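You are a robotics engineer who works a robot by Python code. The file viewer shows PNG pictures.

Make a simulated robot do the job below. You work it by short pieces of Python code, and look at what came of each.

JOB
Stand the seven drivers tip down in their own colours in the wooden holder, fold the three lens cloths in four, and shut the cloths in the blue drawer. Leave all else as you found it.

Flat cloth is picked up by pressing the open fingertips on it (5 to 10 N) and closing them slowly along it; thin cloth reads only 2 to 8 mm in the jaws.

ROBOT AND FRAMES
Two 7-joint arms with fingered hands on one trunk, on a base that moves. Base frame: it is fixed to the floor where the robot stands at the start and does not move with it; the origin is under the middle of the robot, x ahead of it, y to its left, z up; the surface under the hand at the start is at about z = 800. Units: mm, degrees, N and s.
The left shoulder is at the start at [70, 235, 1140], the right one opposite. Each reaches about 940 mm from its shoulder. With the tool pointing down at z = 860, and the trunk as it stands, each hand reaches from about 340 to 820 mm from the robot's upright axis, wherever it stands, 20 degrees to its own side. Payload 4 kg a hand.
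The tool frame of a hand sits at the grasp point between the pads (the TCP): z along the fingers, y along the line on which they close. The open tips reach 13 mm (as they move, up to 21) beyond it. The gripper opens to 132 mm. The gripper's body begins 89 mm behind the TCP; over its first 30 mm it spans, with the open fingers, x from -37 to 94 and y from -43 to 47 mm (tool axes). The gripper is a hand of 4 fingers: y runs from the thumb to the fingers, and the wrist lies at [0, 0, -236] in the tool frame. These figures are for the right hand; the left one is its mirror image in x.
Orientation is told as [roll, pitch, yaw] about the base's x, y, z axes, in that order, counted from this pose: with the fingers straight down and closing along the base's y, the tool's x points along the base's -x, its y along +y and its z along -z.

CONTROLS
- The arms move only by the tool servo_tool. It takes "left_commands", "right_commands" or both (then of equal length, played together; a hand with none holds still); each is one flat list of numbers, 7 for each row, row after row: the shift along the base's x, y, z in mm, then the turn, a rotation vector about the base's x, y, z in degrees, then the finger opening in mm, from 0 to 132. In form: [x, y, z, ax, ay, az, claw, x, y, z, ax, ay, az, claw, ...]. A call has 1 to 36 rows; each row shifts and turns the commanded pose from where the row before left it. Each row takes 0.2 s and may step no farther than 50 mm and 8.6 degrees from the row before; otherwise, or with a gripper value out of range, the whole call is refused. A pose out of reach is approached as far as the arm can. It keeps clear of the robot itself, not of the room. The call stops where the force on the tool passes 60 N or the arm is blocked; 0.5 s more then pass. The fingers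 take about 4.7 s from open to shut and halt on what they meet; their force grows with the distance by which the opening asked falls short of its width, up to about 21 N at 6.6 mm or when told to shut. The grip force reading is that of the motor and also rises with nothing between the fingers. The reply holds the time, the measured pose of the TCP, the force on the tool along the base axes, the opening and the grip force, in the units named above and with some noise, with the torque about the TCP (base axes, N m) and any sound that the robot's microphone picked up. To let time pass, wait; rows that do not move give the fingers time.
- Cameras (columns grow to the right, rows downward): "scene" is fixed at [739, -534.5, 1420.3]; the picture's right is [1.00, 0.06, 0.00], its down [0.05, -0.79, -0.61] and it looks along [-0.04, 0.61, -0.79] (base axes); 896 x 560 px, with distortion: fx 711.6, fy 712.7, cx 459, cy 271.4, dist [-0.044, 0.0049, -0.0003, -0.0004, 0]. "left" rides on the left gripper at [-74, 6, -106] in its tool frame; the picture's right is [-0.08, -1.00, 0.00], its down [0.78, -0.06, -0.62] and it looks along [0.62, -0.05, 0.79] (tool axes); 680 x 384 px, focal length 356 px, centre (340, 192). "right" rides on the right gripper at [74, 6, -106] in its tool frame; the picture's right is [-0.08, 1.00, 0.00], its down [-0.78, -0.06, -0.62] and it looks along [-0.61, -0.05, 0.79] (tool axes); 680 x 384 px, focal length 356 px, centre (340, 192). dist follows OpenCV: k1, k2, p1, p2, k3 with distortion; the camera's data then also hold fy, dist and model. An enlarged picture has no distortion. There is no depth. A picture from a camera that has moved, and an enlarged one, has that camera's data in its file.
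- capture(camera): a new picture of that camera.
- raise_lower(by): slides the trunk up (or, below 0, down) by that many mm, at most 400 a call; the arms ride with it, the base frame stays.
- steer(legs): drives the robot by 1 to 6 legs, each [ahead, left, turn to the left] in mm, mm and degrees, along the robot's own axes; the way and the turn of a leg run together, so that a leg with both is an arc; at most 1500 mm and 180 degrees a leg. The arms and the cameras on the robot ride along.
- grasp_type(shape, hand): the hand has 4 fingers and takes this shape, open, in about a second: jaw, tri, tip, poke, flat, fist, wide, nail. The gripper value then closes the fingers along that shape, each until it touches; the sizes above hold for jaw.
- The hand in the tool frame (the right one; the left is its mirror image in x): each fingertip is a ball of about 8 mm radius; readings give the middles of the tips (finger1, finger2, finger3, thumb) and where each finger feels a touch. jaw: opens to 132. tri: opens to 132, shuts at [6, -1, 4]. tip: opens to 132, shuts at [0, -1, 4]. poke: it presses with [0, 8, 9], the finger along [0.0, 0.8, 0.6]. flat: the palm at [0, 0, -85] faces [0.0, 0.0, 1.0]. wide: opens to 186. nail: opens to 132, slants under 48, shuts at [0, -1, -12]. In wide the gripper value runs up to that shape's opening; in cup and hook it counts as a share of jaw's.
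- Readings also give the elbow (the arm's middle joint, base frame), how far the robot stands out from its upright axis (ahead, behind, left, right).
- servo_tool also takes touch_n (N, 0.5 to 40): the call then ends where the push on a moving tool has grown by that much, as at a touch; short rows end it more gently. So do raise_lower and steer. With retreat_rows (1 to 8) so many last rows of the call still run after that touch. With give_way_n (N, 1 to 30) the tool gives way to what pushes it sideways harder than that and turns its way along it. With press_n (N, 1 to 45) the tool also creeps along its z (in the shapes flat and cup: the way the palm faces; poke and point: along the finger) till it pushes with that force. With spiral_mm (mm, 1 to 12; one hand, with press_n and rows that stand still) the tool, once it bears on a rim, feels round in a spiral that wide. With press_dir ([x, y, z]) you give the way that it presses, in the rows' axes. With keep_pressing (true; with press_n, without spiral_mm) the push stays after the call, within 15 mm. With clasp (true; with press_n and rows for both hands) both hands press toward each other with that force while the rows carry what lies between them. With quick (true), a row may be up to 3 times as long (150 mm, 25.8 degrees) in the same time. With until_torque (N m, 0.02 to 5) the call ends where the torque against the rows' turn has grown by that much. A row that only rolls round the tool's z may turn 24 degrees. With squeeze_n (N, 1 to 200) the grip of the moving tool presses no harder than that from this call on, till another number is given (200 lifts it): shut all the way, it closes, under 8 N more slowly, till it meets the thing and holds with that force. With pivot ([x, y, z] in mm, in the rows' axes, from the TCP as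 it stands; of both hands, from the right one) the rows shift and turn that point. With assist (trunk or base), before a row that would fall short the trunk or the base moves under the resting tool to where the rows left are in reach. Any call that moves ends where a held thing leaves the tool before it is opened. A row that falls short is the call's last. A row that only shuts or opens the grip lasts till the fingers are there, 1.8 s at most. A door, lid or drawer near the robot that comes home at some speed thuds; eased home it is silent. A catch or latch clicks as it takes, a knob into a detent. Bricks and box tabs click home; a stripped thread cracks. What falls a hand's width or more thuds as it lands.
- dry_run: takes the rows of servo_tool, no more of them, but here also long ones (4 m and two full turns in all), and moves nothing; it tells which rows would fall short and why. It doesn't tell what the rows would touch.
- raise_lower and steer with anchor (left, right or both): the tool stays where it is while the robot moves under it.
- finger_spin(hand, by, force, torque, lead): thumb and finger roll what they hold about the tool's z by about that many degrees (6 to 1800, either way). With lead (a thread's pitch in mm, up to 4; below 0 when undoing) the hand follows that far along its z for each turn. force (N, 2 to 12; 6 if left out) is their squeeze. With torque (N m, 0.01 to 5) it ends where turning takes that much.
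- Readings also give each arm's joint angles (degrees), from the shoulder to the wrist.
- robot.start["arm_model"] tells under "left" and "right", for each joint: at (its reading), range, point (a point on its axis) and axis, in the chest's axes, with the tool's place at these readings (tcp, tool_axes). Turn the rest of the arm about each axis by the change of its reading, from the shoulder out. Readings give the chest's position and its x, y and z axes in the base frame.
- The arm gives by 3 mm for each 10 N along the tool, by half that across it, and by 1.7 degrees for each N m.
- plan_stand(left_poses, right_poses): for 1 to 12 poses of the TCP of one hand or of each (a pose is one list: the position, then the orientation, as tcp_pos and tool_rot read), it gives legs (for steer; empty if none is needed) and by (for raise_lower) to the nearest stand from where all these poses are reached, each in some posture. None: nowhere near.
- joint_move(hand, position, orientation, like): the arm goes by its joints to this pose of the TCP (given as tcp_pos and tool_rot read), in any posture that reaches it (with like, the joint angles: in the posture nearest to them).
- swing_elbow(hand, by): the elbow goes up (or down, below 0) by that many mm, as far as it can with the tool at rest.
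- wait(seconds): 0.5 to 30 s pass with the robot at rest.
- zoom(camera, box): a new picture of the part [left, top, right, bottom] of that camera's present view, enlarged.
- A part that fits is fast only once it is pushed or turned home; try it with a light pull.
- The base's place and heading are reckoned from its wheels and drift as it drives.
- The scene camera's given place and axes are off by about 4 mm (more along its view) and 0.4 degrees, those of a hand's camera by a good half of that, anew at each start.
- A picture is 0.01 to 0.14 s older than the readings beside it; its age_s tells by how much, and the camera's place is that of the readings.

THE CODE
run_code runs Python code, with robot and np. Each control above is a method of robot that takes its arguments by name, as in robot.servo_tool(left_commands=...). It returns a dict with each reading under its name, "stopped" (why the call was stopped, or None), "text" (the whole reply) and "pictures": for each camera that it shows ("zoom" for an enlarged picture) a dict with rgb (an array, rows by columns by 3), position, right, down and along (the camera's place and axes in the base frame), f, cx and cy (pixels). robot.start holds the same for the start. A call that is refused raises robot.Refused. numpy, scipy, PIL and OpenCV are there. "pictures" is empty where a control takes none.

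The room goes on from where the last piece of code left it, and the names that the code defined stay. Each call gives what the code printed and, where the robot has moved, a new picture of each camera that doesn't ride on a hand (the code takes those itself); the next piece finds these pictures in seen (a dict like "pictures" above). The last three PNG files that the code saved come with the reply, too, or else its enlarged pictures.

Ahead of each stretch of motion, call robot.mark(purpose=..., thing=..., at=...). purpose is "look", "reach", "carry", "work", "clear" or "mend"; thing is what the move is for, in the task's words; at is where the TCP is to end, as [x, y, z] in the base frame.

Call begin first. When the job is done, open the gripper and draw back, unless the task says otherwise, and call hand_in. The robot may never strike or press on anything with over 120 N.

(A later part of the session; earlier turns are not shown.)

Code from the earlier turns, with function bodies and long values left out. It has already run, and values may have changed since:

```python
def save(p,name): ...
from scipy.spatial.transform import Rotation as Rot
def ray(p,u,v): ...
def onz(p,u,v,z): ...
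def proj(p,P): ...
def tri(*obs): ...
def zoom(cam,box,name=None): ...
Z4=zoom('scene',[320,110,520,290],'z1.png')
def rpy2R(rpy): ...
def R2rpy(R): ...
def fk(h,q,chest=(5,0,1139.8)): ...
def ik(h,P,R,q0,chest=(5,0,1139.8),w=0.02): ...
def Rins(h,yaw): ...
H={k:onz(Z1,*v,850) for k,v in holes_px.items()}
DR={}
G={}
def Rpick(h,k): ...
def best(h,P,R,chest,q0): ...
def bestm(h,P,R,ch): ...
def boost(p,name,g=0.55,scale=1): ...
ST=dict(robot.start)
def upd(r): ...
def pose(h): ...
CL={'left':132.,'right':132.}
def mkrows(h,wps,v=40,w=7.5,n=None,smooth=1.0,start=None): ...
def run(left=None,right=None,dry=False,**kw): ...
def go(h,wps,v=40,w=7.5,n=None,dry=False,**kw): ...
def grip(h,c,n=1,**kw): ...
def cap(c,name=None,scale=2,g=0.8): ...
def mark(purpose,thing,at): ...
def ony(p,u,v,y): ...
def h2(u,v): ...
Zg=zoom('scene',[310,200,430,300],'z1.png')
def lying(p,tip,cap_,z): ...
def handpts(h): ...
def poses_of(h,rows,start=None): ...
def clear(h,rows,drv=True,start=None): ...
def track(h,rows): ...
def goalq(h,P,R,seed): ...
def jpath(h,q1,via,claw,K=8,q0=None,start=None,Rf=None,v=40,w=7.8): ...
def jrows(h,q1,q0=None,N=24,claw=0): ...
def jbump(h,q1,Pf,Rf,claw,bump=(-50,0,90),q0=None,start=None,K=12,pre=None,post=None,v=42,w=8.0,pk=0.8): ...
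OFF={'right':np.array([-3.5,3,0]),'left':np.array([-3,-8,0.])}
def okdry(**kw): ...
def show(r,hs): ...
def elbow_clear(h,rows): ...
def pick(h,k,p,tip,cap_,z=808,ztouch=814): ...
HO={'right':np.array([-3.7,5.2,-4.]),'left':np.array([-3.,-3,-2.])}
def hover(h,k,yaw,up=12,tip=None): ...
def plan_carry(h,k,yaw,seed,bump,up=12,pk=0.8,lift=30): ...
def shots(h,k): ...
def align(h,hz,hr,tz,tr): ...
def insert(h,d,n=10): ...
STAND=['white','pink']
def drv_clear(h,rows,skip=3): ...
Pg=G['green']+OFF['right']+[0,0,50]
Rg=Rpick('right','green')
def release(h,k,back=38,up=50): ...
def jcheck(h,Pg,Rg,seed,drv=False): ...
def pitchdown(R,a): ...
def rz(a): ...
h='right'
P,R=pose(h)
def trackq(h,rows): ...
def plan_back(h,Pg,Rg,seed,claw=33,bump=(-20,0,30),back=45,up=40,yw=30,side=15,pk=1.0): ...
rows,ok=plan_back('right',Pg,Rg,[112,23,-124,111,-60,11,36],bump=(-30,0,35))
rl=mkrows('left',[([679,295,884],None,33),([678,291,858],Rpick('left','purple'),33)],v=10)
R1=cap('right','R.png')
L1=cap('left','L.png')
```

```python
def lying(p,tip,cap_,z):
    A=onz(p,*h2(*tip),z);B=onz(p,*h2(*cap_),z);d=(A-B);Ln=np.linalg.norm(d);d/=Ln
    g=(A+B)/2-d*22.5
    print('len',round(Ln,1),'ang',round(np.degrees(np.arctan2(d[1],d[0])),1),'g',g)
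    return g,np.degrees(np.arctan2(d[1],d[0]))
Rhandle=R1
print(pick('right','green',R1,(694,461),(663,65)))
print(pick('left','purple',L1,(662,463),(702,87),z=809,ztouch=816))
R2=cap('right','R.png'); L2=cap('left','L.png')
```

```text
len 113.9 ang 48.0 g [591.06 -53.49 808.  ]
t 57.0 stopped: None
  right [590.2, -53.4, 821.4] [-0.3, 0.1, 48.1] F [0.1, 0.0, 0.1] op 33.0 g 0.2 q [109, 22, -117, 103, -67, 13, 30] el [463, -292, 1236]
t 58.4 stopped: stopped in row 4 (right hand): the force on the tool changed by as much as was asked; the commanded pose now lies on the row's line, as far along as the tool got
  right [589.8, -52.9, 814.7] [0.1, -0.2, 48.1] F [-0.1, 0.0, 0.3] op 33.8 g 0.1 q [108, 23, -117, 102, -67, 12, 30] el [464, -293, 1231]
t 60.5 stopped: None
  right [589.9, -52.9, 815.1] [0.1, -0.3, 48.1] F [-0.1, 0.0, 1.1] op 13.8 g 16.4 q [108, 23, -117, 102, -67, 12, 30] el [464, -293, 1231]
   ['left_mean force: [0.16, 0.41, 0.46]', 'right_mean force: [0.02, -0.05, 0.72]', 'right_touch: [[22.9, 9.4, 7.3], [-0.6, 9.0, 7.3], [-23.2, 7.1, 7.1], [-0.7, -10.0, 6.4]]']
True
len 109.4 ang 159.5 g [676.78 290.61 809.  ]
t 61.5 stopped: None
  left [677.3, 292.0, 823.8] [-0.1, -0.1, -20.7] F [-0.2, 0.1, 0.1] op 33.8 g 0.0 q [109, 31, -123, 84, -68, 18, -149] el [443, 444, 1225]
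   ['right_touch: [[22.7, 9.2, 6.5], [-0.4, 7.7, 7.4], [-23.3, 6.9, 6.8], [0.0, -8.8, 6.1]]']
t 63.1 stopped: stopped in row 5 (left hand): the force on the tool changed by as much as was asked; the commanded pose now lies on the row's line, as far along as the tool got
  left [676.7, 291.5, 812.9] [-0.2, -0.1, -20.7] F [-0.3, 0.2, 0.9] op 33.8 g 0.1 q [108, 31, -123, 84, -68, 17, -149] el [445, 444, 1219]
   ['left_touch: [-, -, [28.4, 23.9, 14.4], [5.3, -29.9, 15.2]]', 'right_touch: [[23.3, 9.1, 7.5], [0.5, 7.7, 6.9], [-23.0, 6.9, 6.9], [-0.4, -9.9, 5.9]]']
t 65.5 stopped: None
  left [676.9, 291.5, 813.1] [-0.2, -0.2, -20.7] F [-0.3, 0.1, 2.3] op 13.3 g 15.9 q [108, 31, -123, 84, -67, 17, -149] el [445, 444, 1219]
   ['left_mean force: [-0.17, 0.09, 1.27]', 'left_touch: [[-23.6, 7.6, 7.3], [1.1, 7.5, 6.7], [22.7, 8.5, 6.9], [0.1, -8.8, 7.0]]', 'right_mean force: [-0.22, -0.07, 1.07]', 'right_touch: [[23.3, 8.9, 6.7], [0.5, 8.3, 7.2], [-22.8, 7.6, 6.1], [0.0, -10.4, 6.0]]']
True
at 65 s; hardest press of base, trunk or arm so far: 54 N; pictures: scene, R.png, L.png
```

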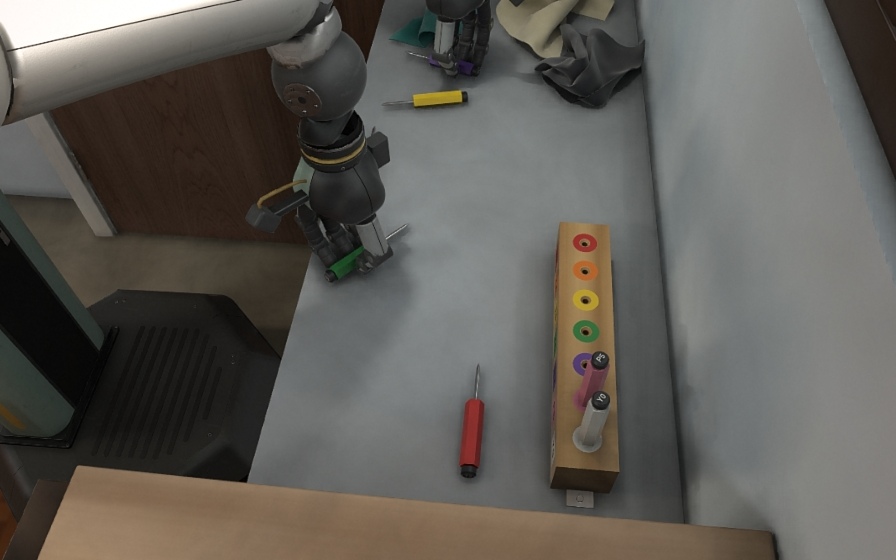

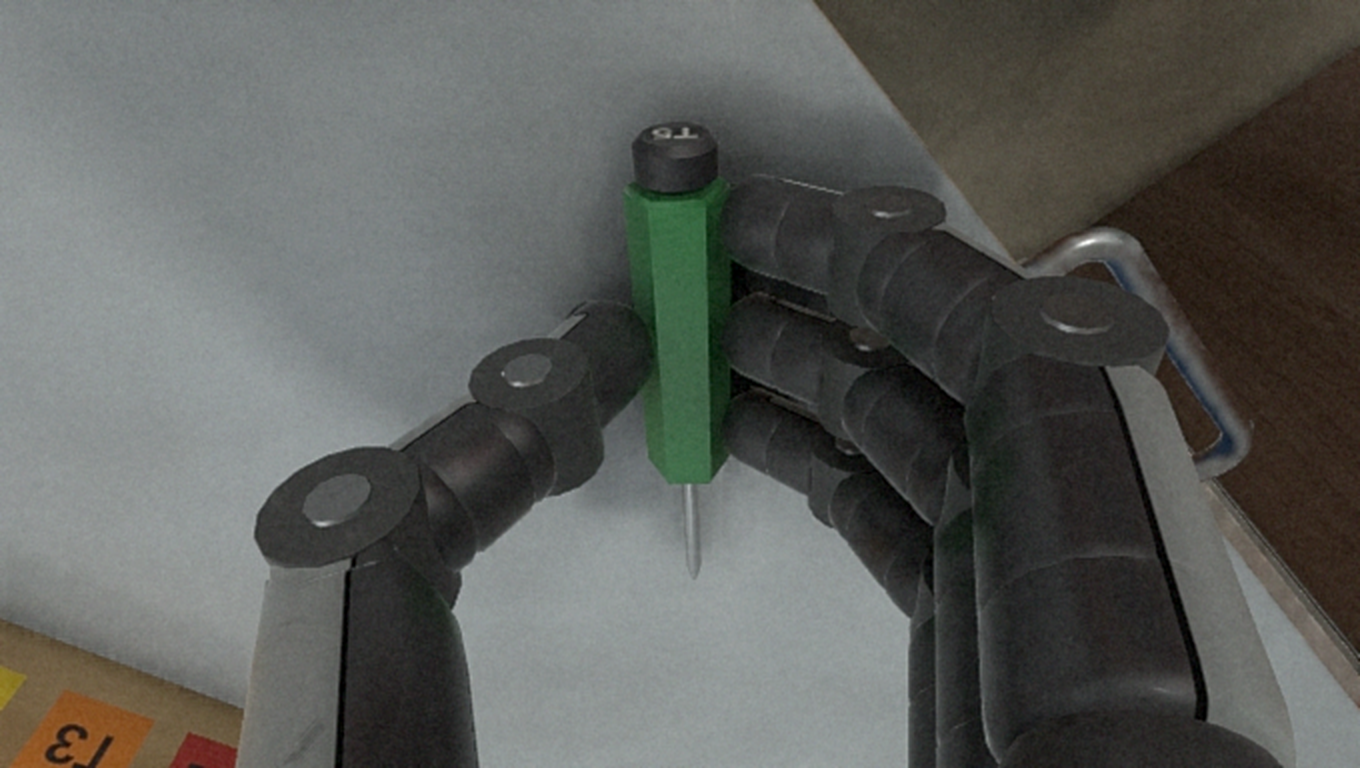

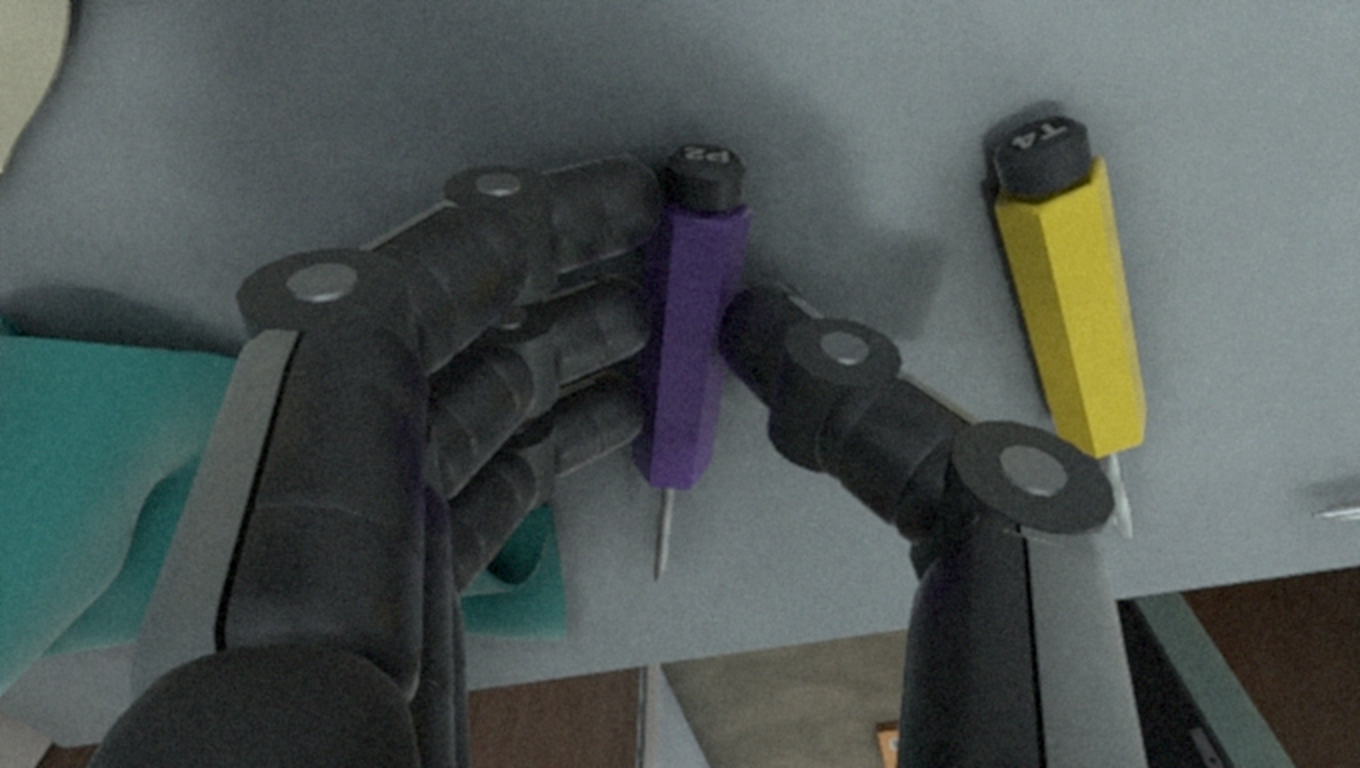

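```python
Rhandle2=R2
print('pull near corner',tri((Rhandle,*h2(1048,192)),(Rhandle2,*h2(1118,246)),(Zg,149,165)))
print('pull far corner',tri((Rhandle2,*h2(1236,447)),(Z4,186,186)))
def tiptool(h,p,uv,zt=7):
    P,R=pose(h); o,d=ray(p,*h2(*uv)); o=R.T@(o-P); d=R.T@d; return o+d*(zt-o[2])/d[2]
print(tiptool('left',L2,(658,580)),tiptool('right',R2,(694,579)))
HO['left']=np.array([-3.,0,-4.])
def plan_carry(h,k,yaw,seed,bump,up=14,pk=0.8,lift=30,tip=None):
    Pf,Rf=hover(h,k,yaw,up,tip); P,R=pose(h); ch=np.array(ST['chest position'],float)
    P1=P+[0,0,lift]; q0,_=ik(h,P1,R,np.array(ST[h+'_joint angles'],float),ch,w=0.1)
    q1,e,m=goalq(h,Pf,Rf,seed); print(q1.round(0),round(e,1),round(m))
    rows=jbump(h,q1,Pf,Rf,0,bump=bump,q0=q0,pre=[(P1,R,0)] if lift else None,pk=pk)
    for P,R in poses_of(h,rows)[::3]: print(P.round(0),end=' ')
    print(len(rows)); clear(h,rows); drv_clear(h,rows,0)
    dn=np.vstack([rows,[[0,0,-29,0,0,0,0]]*2]); elbow_clear(h,dn); return rows,Pf,dn
rl,Pf,dn=plan_carry('left','purple',-40,[84,-9,-136,63,32,-39,-162],(-40,0,70),tip=[85,-1,7])
rr=mkrows('right',[([595,-75,860],None,0),([625,-265,900],rpy2R([0,0,70]),0)],v=35); clear('right',rr); elbow_clear('right',rr)
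okdry(left=dn,right=rr)
```

```text
pull near corner (array([519.37,  54.69, 732.55]), [0.83, 1.78, 1.95])
pull far corner (array([526.98, 156.71, 738.37]), [0.72, 0.72])
[78.8   0.62  7.  ] [-79.53  -2.48   7.  ]
[  90.   -6. -132.   63.   27.  -34. -158.] 0.0 14
[677. 292. 827.] [727. 214. 868.] [783. 106. 886.] [822.  -8. 902.] [ 837. -124.  925.] [ 828. -190.  945.] 16
{'wall': 71, 'table': 12, 'shelf': 136, 'holder': -1, 'left': 251}
standing drivers 19
elbow: cabinet 344 left wall 101 q end [  78.   -7. -127.   54.   31.  -27. -169.] [ 475.  221. 1051.]
{'wall': 236, 'table': 9, 'shelf': 9, 'holder': 141, 'left': 606}
elbow: cabinet 193 left wall 598 q end [ 124.   43. -129.   96.  -73.   22.  -22.] [ 380. -405. 1275.]
every row is in reach
left fingertips at the last pose, as now bent (base frame): [[841.0, -181.0, 909.0], [841.0, -181.0, 886.0], [841.0, -181.0, 863.0], [821.0, -202.0, 886.0]]
right fingertips at the last pose, as now bent (base frame): [[605.0, -282.0, 895.0], [613.0, -261.0, 895.0], [622.0, -239.0, 895.0], [641.0, -271.0, 897.0]]
at 65 s; hardest press of base, trunk or arm so far: 54 N; pictures: scene
```

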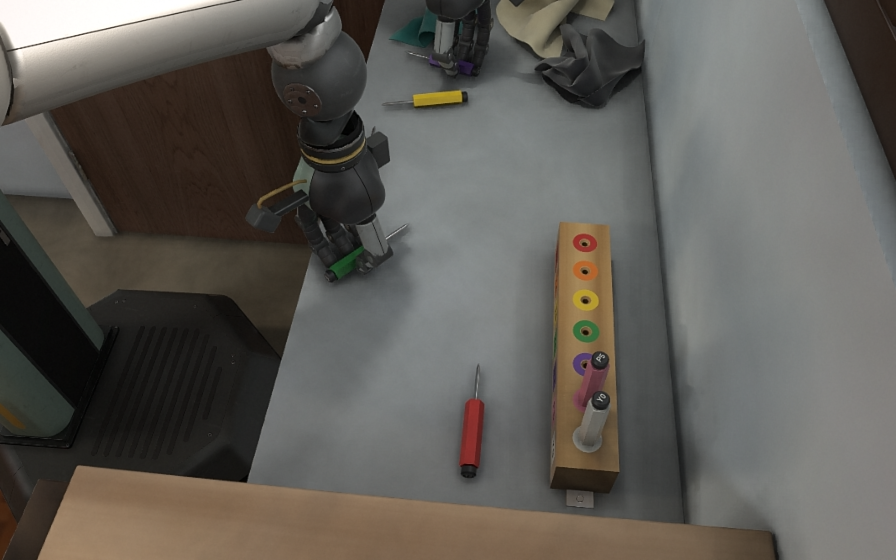

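```python
rl,Pf,dn=plan_carry('left','purple',-40,[84,-9,-136,63,32,-39,-162],(-45,0,95),tip=[80,0,7],up=16,pk=1.0)
rr=mkrows('right',[([595,-75,860],None,0),([625,-235,900],rpy2R([0,0,70]),0)],v=35); clear('right',rr)
if okdry(left=rl,right=rr):
    mark('carry','purple driver (left hand); green driver waits (right hand)',Pf); r=run(left=rl,right=rr); Z,Zr=shots('left','purple'); L3=cap('left','L.png')
```

```text
[  89.   -7. -133.   62.   27.  -34. -158.] 0.0 14
[677. 292. 827.] [730. 215. 868.] [780. 107. 903.] [814.  -8. 929.] [ 830. -125.  941.] [ 827. -191.  942.] 16
{'wall': 77, 'table': 12, 'shelf': 135, 'holder': 9, 'left': 251}
standing drivers 18
elbow: cabinet 343 left wall 101 q end [  77.   -7. -127.   53.   31.  -27. -169.] [ 474.  219. 1049.]
{'wall': 237, 'table': 10, 'shelf': 35, 'holder': 141, 'left': 606}
every row is in reach
left fingertips at the last pose, as now bent (base frame): [[840.0, -182.0, 965.0], [840.0, -182.0, 942.0], [840.0, -182.0, 919.0], [820.0, -203.0, 942.0]]
right fingertips at the last pose, as now bent (base frame): [[605.0, -252.0, 895.0], [613.0, -231.0, 895.0], [622.0, -210.0, 895.0], [641.0, -241.0, 897.0]]
t 69.8 stopped: None
  left [827.2, -189.0, 941.2] [3.5, -89.7, -43.4] F [-1.5, 0.1, -0.3] op 12.2 g 7.2 q [87, -4, -127, 65, 27, -32, -166] el [488, 239, 1105]
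  right [625.5, -235.2, 899.6] [0.1, -0.1, 70.0] F [-0.1, -0.1, -0.2] op 12.7 g 4.8 q [123, 41, -127, 99, -72, 22, -17] el [388, -394, 1278]
   ['left_touch: [[-22.6, 8.4, 7.4], [0.2, 8.5, 6.4], [23.2, 8.0, 6.4], [-0.5, -10.5, 7.1]]', 'right_touch: [[23.4, 7.8, 8.8], [-0.2, 6.4, 8.3], [-22.8, 7.0, 7.5], [-0.1, -10.0, 7.7]]']
at 70 s; hardest press of base, trunk or arm so far: 54 N; pictures: scene, z1.png, z2.png, L.png
```

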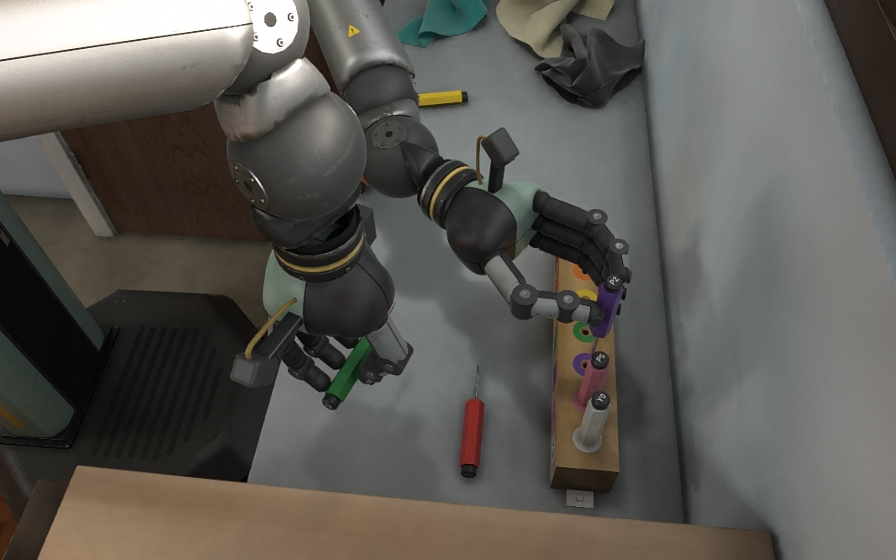

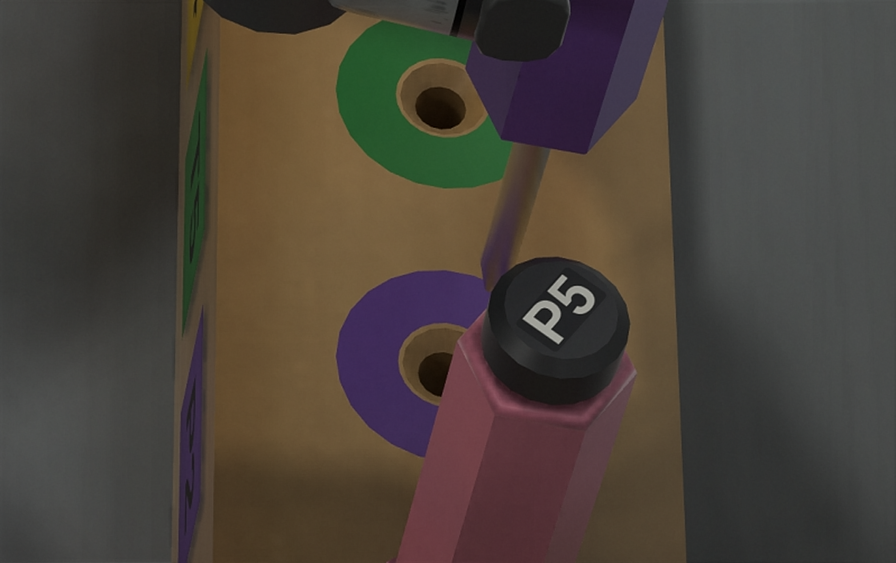

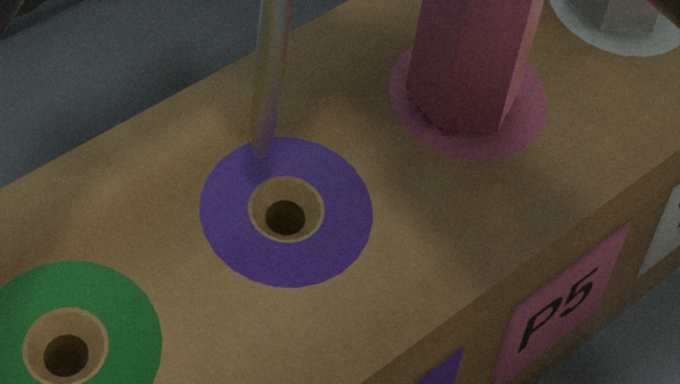

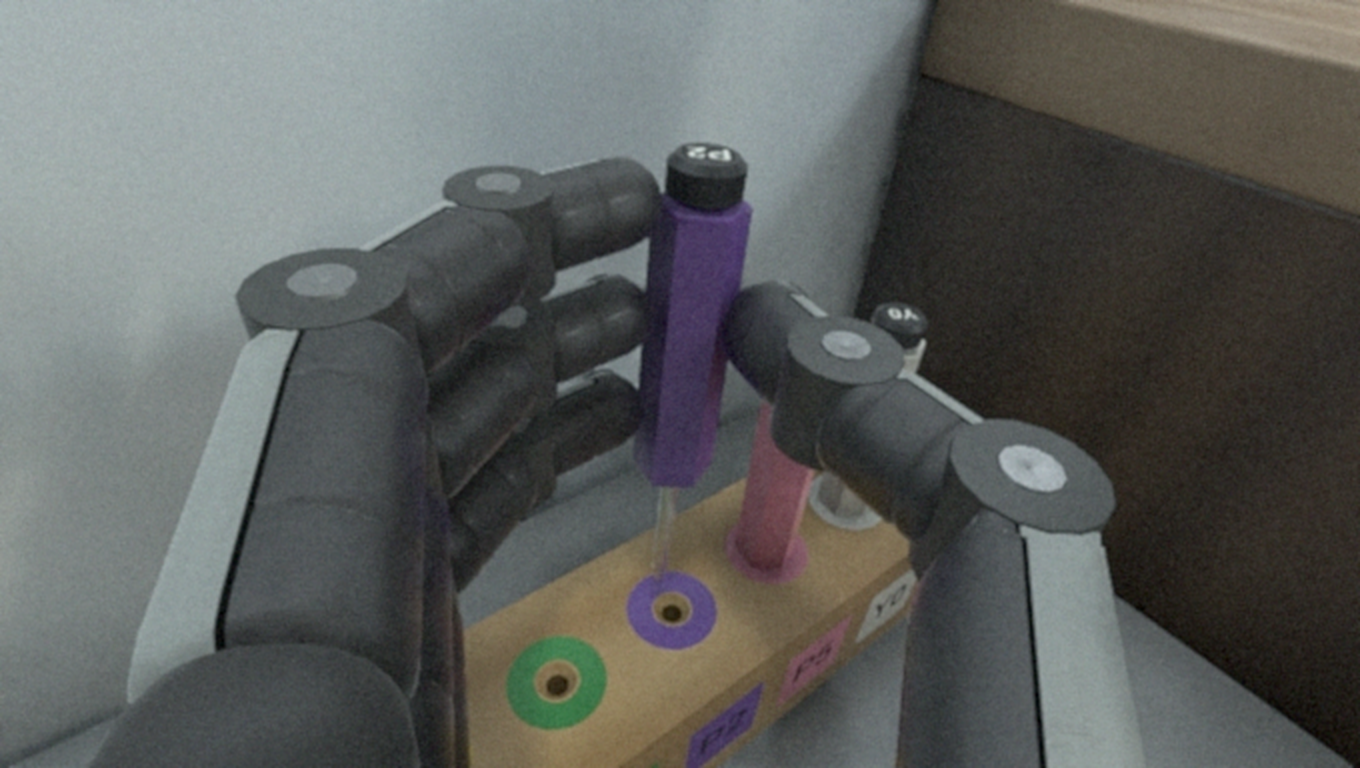

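```python
d=align('left',(445,366),(286,209),(491,291),(257,161))
P,R=pose('left')
if okdry(left=[[d[0],d[1],-7,0,0,0,0],[0,0,-25,0,0,0,0],[0,0,-27,0,0,0,0]]):
    r=insert('left',d,12)
L3=cap('left','L.png')
```

```text
d [ -3.55  -3.59 -10.59] [2.82, 2.82] [3.22, 3.22]
every row is in reach
left fingertips at the last pose, as now bent (base frame): [[837.0, -186.0, 906.0], [837.0, -186.0, 883.0], [837.0, -185.0, 860.0], [817.0, -208.0, 883.0]]
t 72.0 stopped: stopped in row 10 (right hand): the held thing left the tool; the commanded pose is now the measured one
  left [824.0, -193.1, 896.3] [6.9, -89.6, -46.8] F [-1.9, 0.2, -0.2] op 12.5 g 7.5 q [82, -6, -130, 58, 30, -31, -166] el [481, 223, 1072]
   ['left_touch: [[-23.6, 8.2, 7.9], [-0.5, 8.0, 7.1], [22.8, 7.6, 7.2], [0.4, -9.6, 7.3]]', 'heard: thud']
at 72 s; hardest press of base, trunk or arm so far: 54 N; pictures: scene, L.png
```

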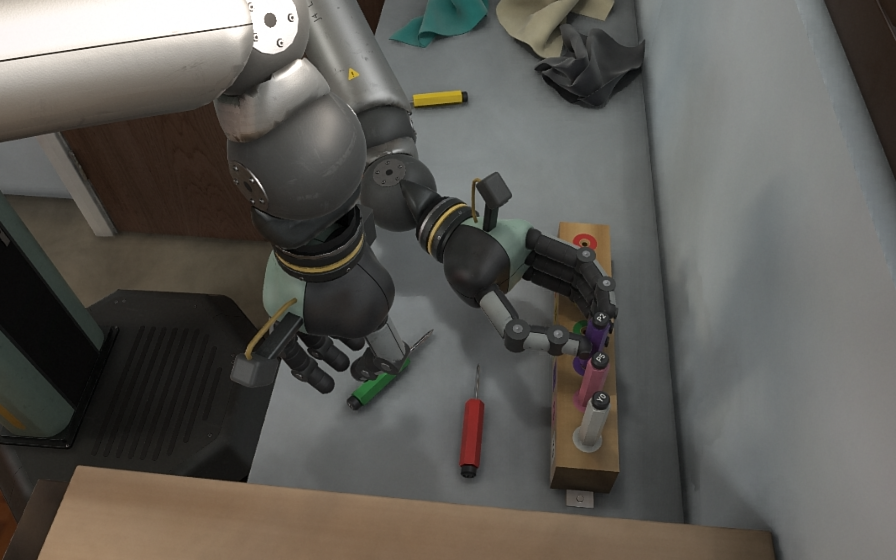

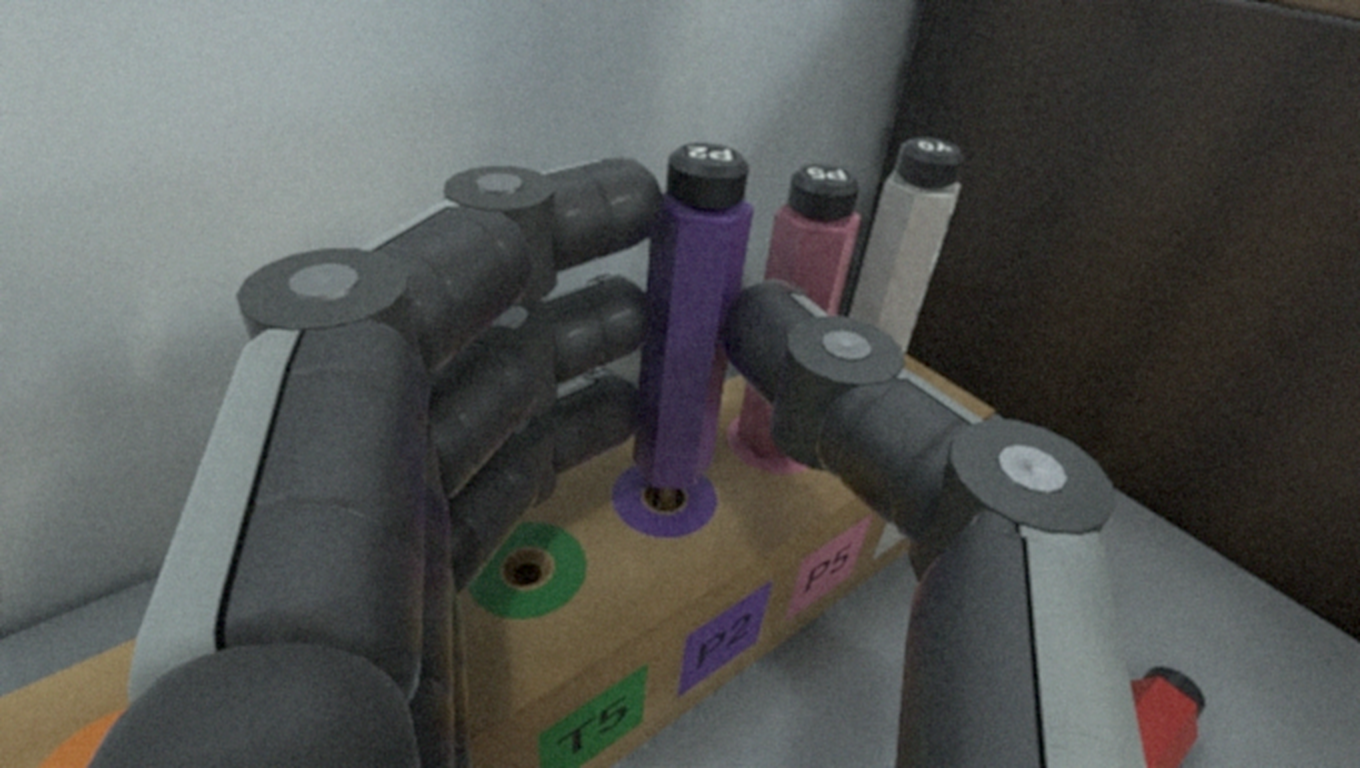

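```python
mark('carry','purple driver',pose('left')[0]+[0,0,-12])
r=run(left=[[0,0,-4,0,0,0,0]]*5,touch_n=4)
L3=cap('left','L.png'); R1=cap('right','R.png'); Zg2=zoom('scene',[330,310,450,420],'z1.png')
```

```text
t 73.5 stopped: stopped in row 5 (left hand): the force on the tool changed by as much as was asked; the commanded pose now lies on the row's line, as far along as the tool got
  left [823.8, -193.3, 885.9] [7.7, -89.6, -47.7] F [-1.8, 0.8, -0.5] op 12.5 g 5.2 q [80, -7, -130, 56, 31, -30, -166] el [478, 219, 1064]
   ['left_touch: [[-22.9, 6.2, 8.0], [0.0, 8.0, 8.5], [23.5, 8.4, 8.3], [0.4, -7.3, 6.9]]']
at 74 s; hardest press of base, trunk or arm so far: 54 N; pictures: scene, L.png, R.png, z1.png
```

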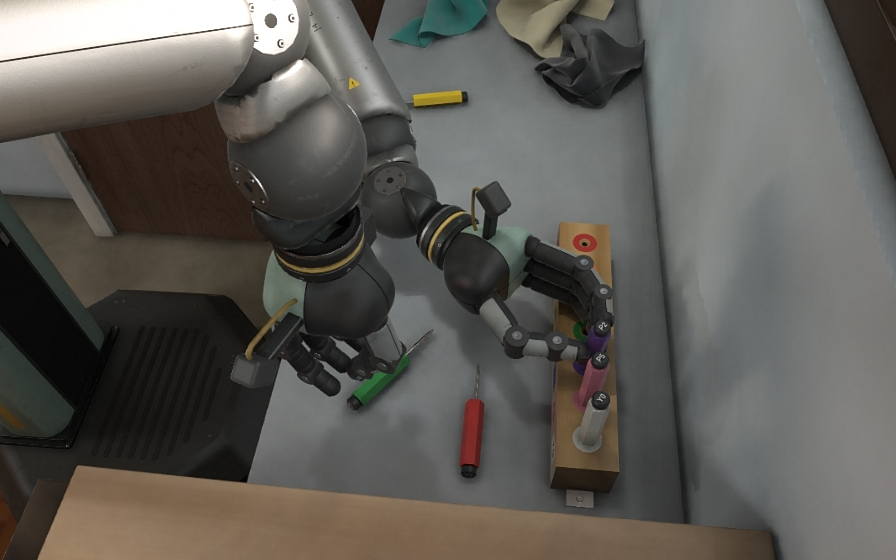

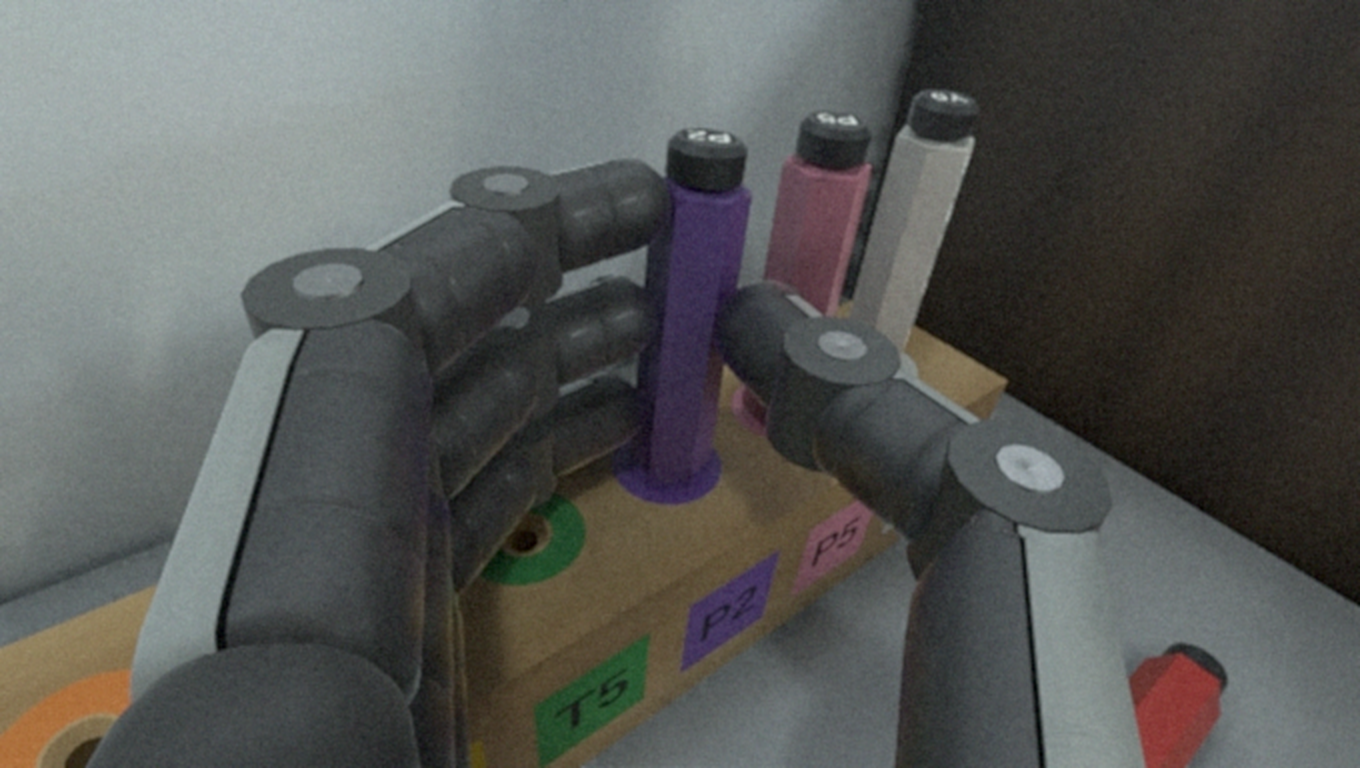

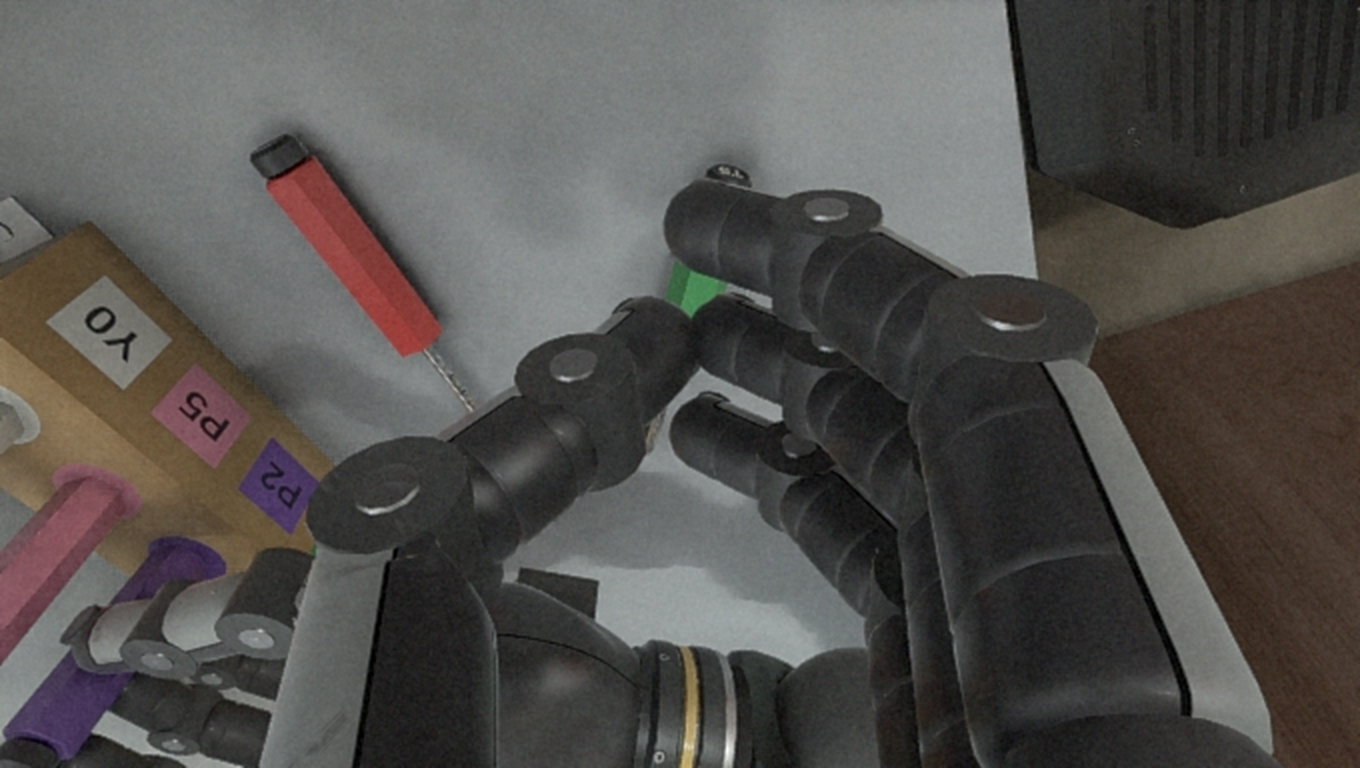

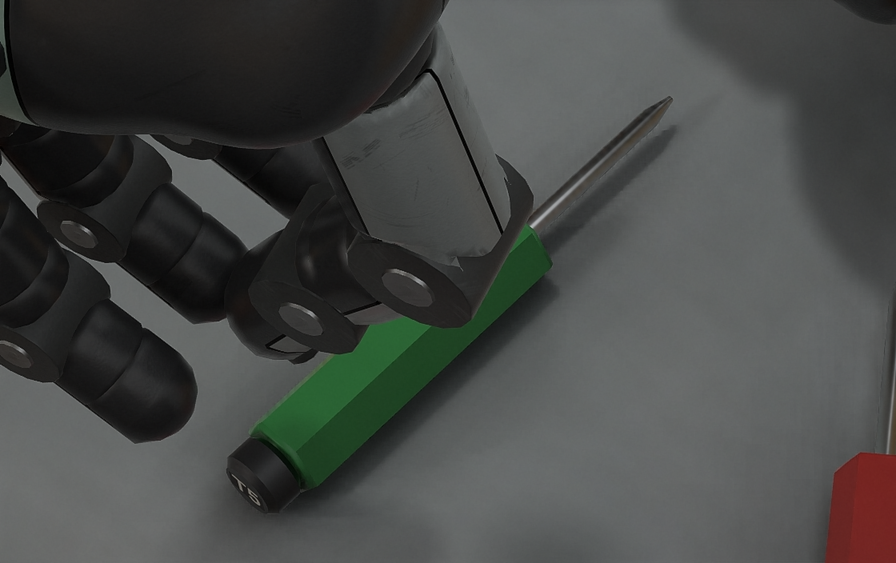

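```python
STAND.append('purple')
A=onz(Zg2,672,98,808.5);B=onz(Zg2,249,493,808.5); d=(A-B)/np.linalg.norm(A-B); DR['green']=(A,d); G['green']=A-80*d; print(A,B,np.linalg.norm(A-B))
HO['left']=np.array([823.8,-193.3,0])+Rins('left',-40)@np.array([0,0,7.])-H['purple']; HO['left'][2]=-3; print(HO)
Pgl=G['yellow']+[-4,-7,50]; Rgl=Rpick('left','yellow')
rl,ok=plan_back('left',Pgl,Rgl,[110,27,-125,98,-63,15,-99],bump=(-30,0,45),yw=0,side=0,up=30,back=45)
Pg=G['green']+OFF['right']+[0,0,50]; Rg=Rpick('right','green')
rr=mkrows('right',[(pose('right')[0],None,20),(Pg,Rg,33)],v=8,n=12); print(len(rl),len(rr))
if ok and okdry(left=rl,right=rr):
    mark('clear','purple driver',pose('left')[0]-pose('left')[1][:,2]*45)
    run(left=[[0,0,0,0,0,0,27]],right=[[0,0,0,0,0,0,15]])
    mark('reach','yellow driver (left hand), green driver again (right hand)',Pgl)
    r=run(left=rl,right=rr); R1=cap('right','R.png'); L1=cap('left','L.png')
```

```text
[ 688.1  -138.97  808.5 ] [ 617.15 -230.78  808.5 ] 116.02630524859666
{'right': array([-3.7,  5.2, -4. ]), 'left': array([-6.28, -2.7 , -3.  ])}
q0 [  87.   -0. -132.   74.   34.  -38. -169.]
[ 115.   23. -127.   88.  -64.   24. -105.] 0.0 20
[ 814. -185.  890.] [ 785. -142.  904.] [771. -70. 878.] [749.  22. 858.] [719. 114. 849.] [681. 193. 854.] 18
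{'wall': 95, 'table': 18, 'shelf': 140, 'holder': 4, 'left': 323}
standing drivers 33
elbow: cabinet 351 left wall 148 q end [ 115.   23. -127.   88.  -64.   24. -105.] [ 451.  395. 1265.]
every row is in reach
left fingertips at the last pose, as now bent (base frame): [[684.0, 237.0, 855.0], [661.0, 233.0, 855.0], [639.0, 230.0, 854.0], [667.0, 206.0, 856.0]]
18 12
every row is in reach
left fingertips at the last pose, as now bent (base frame): [[684.0, 237.0, 855.0], [661.0, 233.0, 855.0], [639.0, 230.0, 854.0], [667.0, 206.0, 856.0]]
right fingertips at the last pose, as now bent (base frame): [[617.0, -215.0, 854.0], [630.0, -195.0, 854.0], [648.0, -180.0, 855.0], [641.0, -204.0, 856.0]]
t 74.9 stopped: None
  left [824.1, -192.9, 886.6] [7.0, -89.7, -47.0] F [-1.5, 0.3, -0.1] op 26.5 g 0.0 q [80, -7, -130, 56, 31, -30, -166] el [478, 219, 1064]
  right [625.5, -235.5, 899.6] [0.1, -0.1, 70.0] F [0.1, 0.0, 0.1] op 13.3 g 0.1 q [123, 41, -127, 99, -72, 22, -17] el [388, -394, 1278]
   ['left_mean force: [-1.79, 0.57, -0.26]', 'right_mean force: [0.08, 0.03, 0.1]']
t 79.6 stopped: None
  left [664.2, 220.8, 858.6] [0.0, 0.1, 11.9] F [-0.1, 0.0, 0.2] op 32.5 g 0.0 q [114, 24, -124, 88, -67, 23, -106] el [451, 403, 1260]
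  right [635.0, -198.8, 858.5] [0.1, -0.1, 52.3] F [-0.1, 0.1, 0.2] op 29.6 g 0.1 q [116, 37, -124, 97, -70, 18, 4] el [416, -374, 1252]
at 80 s; hardest press of base, trunk or arm so far: 54 N; pictures: scene, R.png, L.png
```

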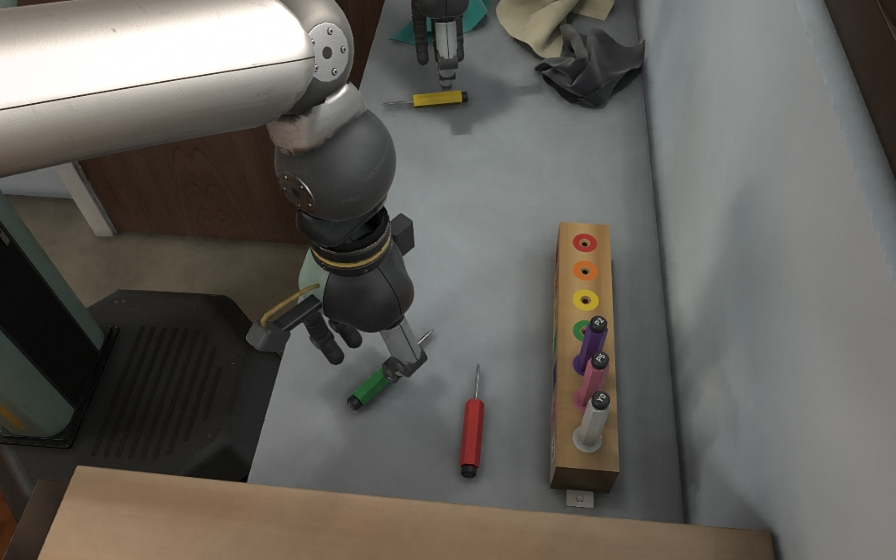

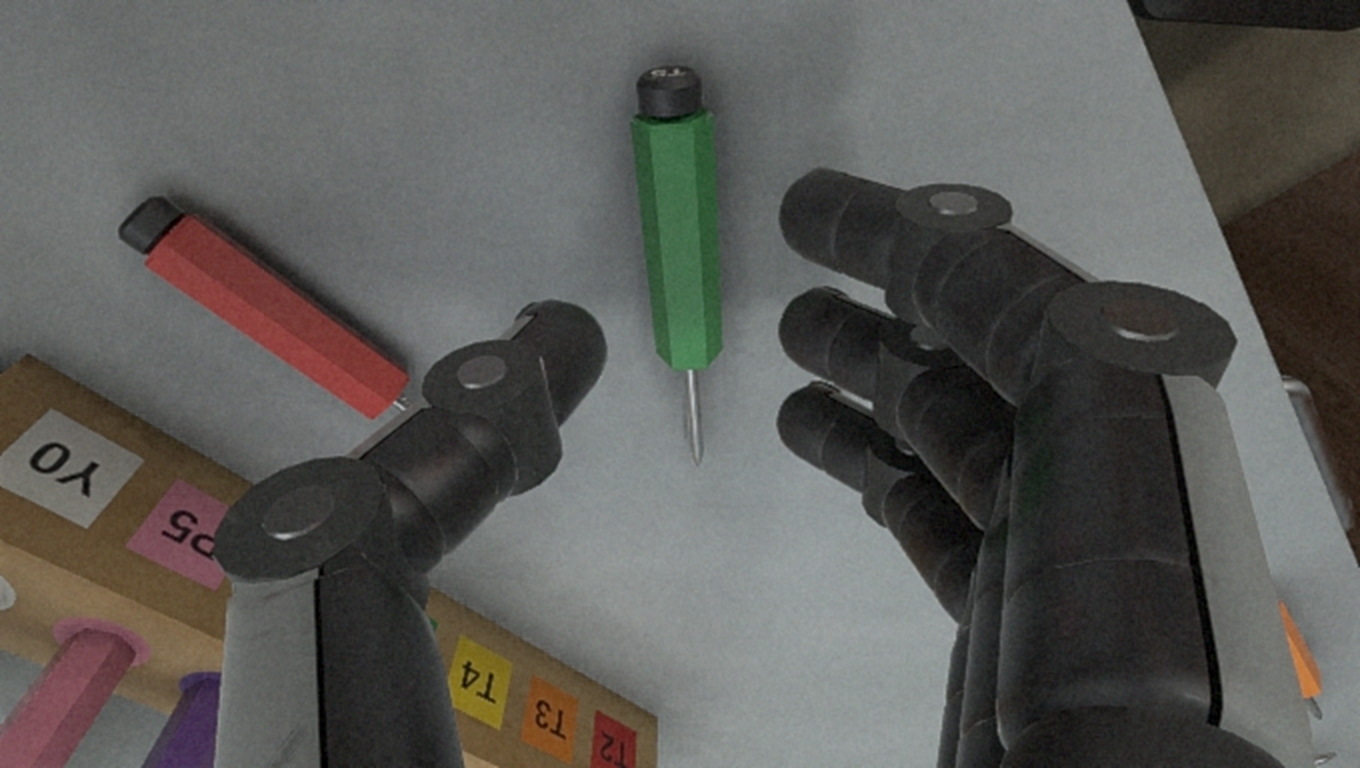

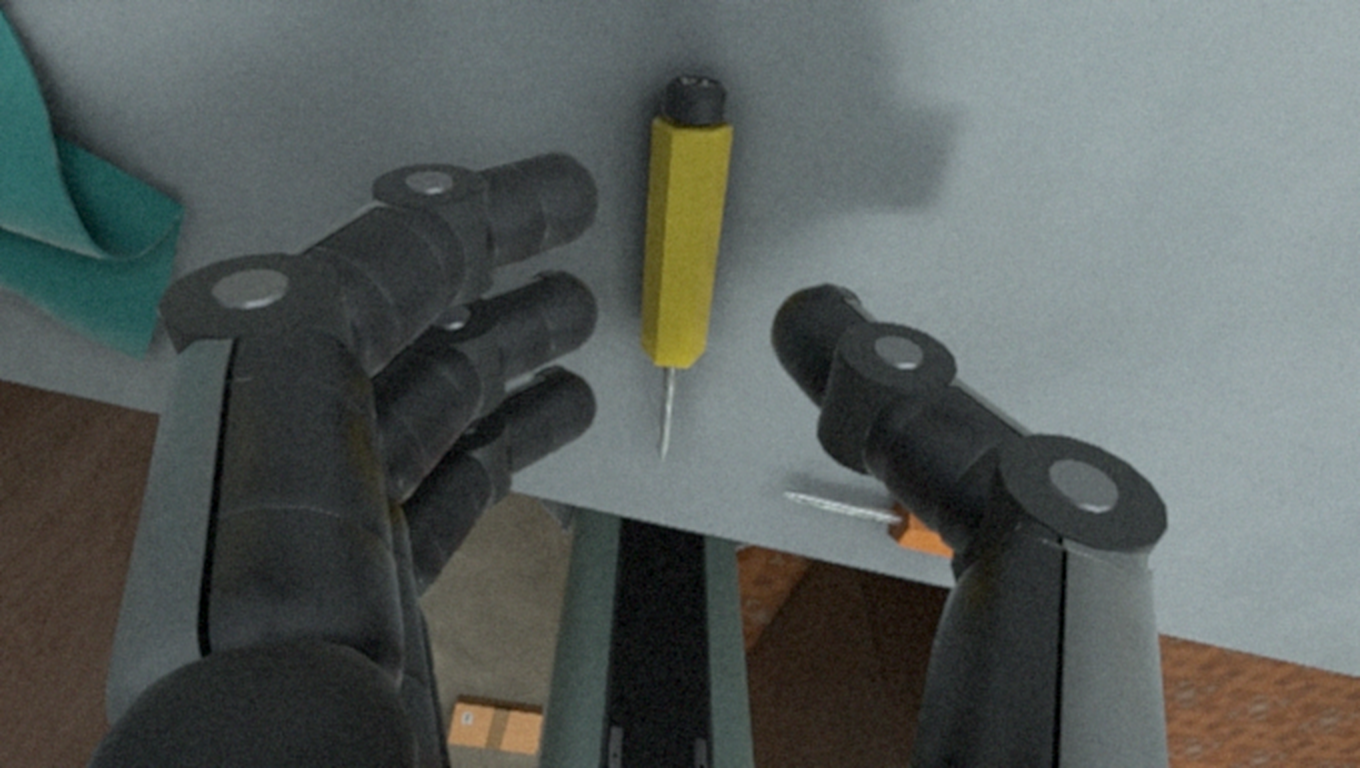

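```python
def pick(h,k,p,tip,cap_,z=808,ztouch=814):
    g,a=lying(p,tip,cap_,z); R=rpy2R([0,0,a if h=='right' else a-180]); g=g+R[:,1]*1.0
    mark('reach' if k!='green' else 'mend',k+' driver',[g[0],g[1],ztouch])
    r=go(h,[([g[0],g[1],ztouch+7],R,CL[h])],v=20)
    if r['stopped']: return False
    r=run(**{h:[[0,0,-3,0,0,0,CL[h]]]*5},touch_n=2.5)
    r=run(**{h:[[0,0,-2,0,0,0,24],[0,0,0,0,0,0,0]]},squeeze_n=14); print(r[h+'_fingertips']); return 11<r[h+'_opening']<18
print(pick('right','green',R1,(697,465),(668,74)))
R2=cap('right','R.png'); tp=tiptool('right',R2,(700,580)); print(tp)
rows,Pf,dn=plan_carry('right','green',-40,[77,18,-109,76,-10,-101,-144],(-50,10,85),tip=[-81,-1.7,7],up=16); okdry(right=dn)
```

```text
len 114.0 ang 51.7 g [ 636.75 -196.94  808.  ]
t 80.8 stopped: None
  right [636.3, -196.5, 820.5] [-0.1, 0.4, 51.8] F [0.0, 0.0, 0.3] op 29.6 g 0.1 q [111, 36, -124, 96, -68, 15, 5] el [427, -369, 1231]
t 82.0 stopped: stopped in row 4 (right hand): the force on the tool changed by as much as was asked; the commanded pose now lies on the row's line, as far along as the tool got
  right [636.7, -196.9, 815.5] [-0.1, 0.3, 51.8] F [-0.1, 0.1, 0.4] op 33.0 g 0.1 q [111, 36, -124, 95, -67, 14, 5] el [427, -369, 1228]
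t 83.8 stopped: None
  right [636.8, -196.1, 815.0] [-0.2, 0.2, 51.8] F [0.5, 0.1, 3.3] op 12.7 g 14.4 q [110, 36, -124, 95, -67, 14, 5] el [428, -369, 1228]
   ['right_touch: [[23.3, 5.6, 7.4], [0.3, 5.7, 6.9], [-22.5, 6.9, 7.7], [-0.4, -12.5, 7.3]]']
[[22.9, 11.5, 4.9], [0.3, 11.7, 5.1], [-23.1, 13.5, 4.1], [-0.1, -17.6, 3.3]]
True
[-80.34  -0.95   7.  ]
[  79.   21. -103.   82.  -16. -103. -146.] 0.0 12
[ 637. -196.  829.] [ 663. -177.  871.] [ 705. -150.  898.] [ 751. -123.  925.] [ 796. -103.  950.] [ 831. -100.  967.] [ 843. -118.  966.] [ 829. -147.  946.] 23
{'wall': 75, 'table': 14, 'shelf': 84, 'holder': 10, 'left': 552}
standing drivers 6
elbow: cabinet 166 left wall 505 q end [  94.   -8. -144.   62.  -81.  -50.  -53.] [ 487. -121. 1138.]
right hand would fall short: row 21, 22, 23 (row 21: joint 3, 5 at its end (1 is at the shoulder); short by 8.0 mm and 4.0 degrees; another posture of the arm reaches the last pose; with assist the robot looks for a place from which the rows are in reach)
right fingertips at the last pose, as now bent (base frame): [[823.0, -163.0, 906.0], [822.0, -164.0, 883.0], [821.0, -164.0, 860.0], [840.0, -139.0, 884.0]]
at 84 s; hardest press of base, trunk or arm so far: 54 N; pictures: scene, R.png
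```

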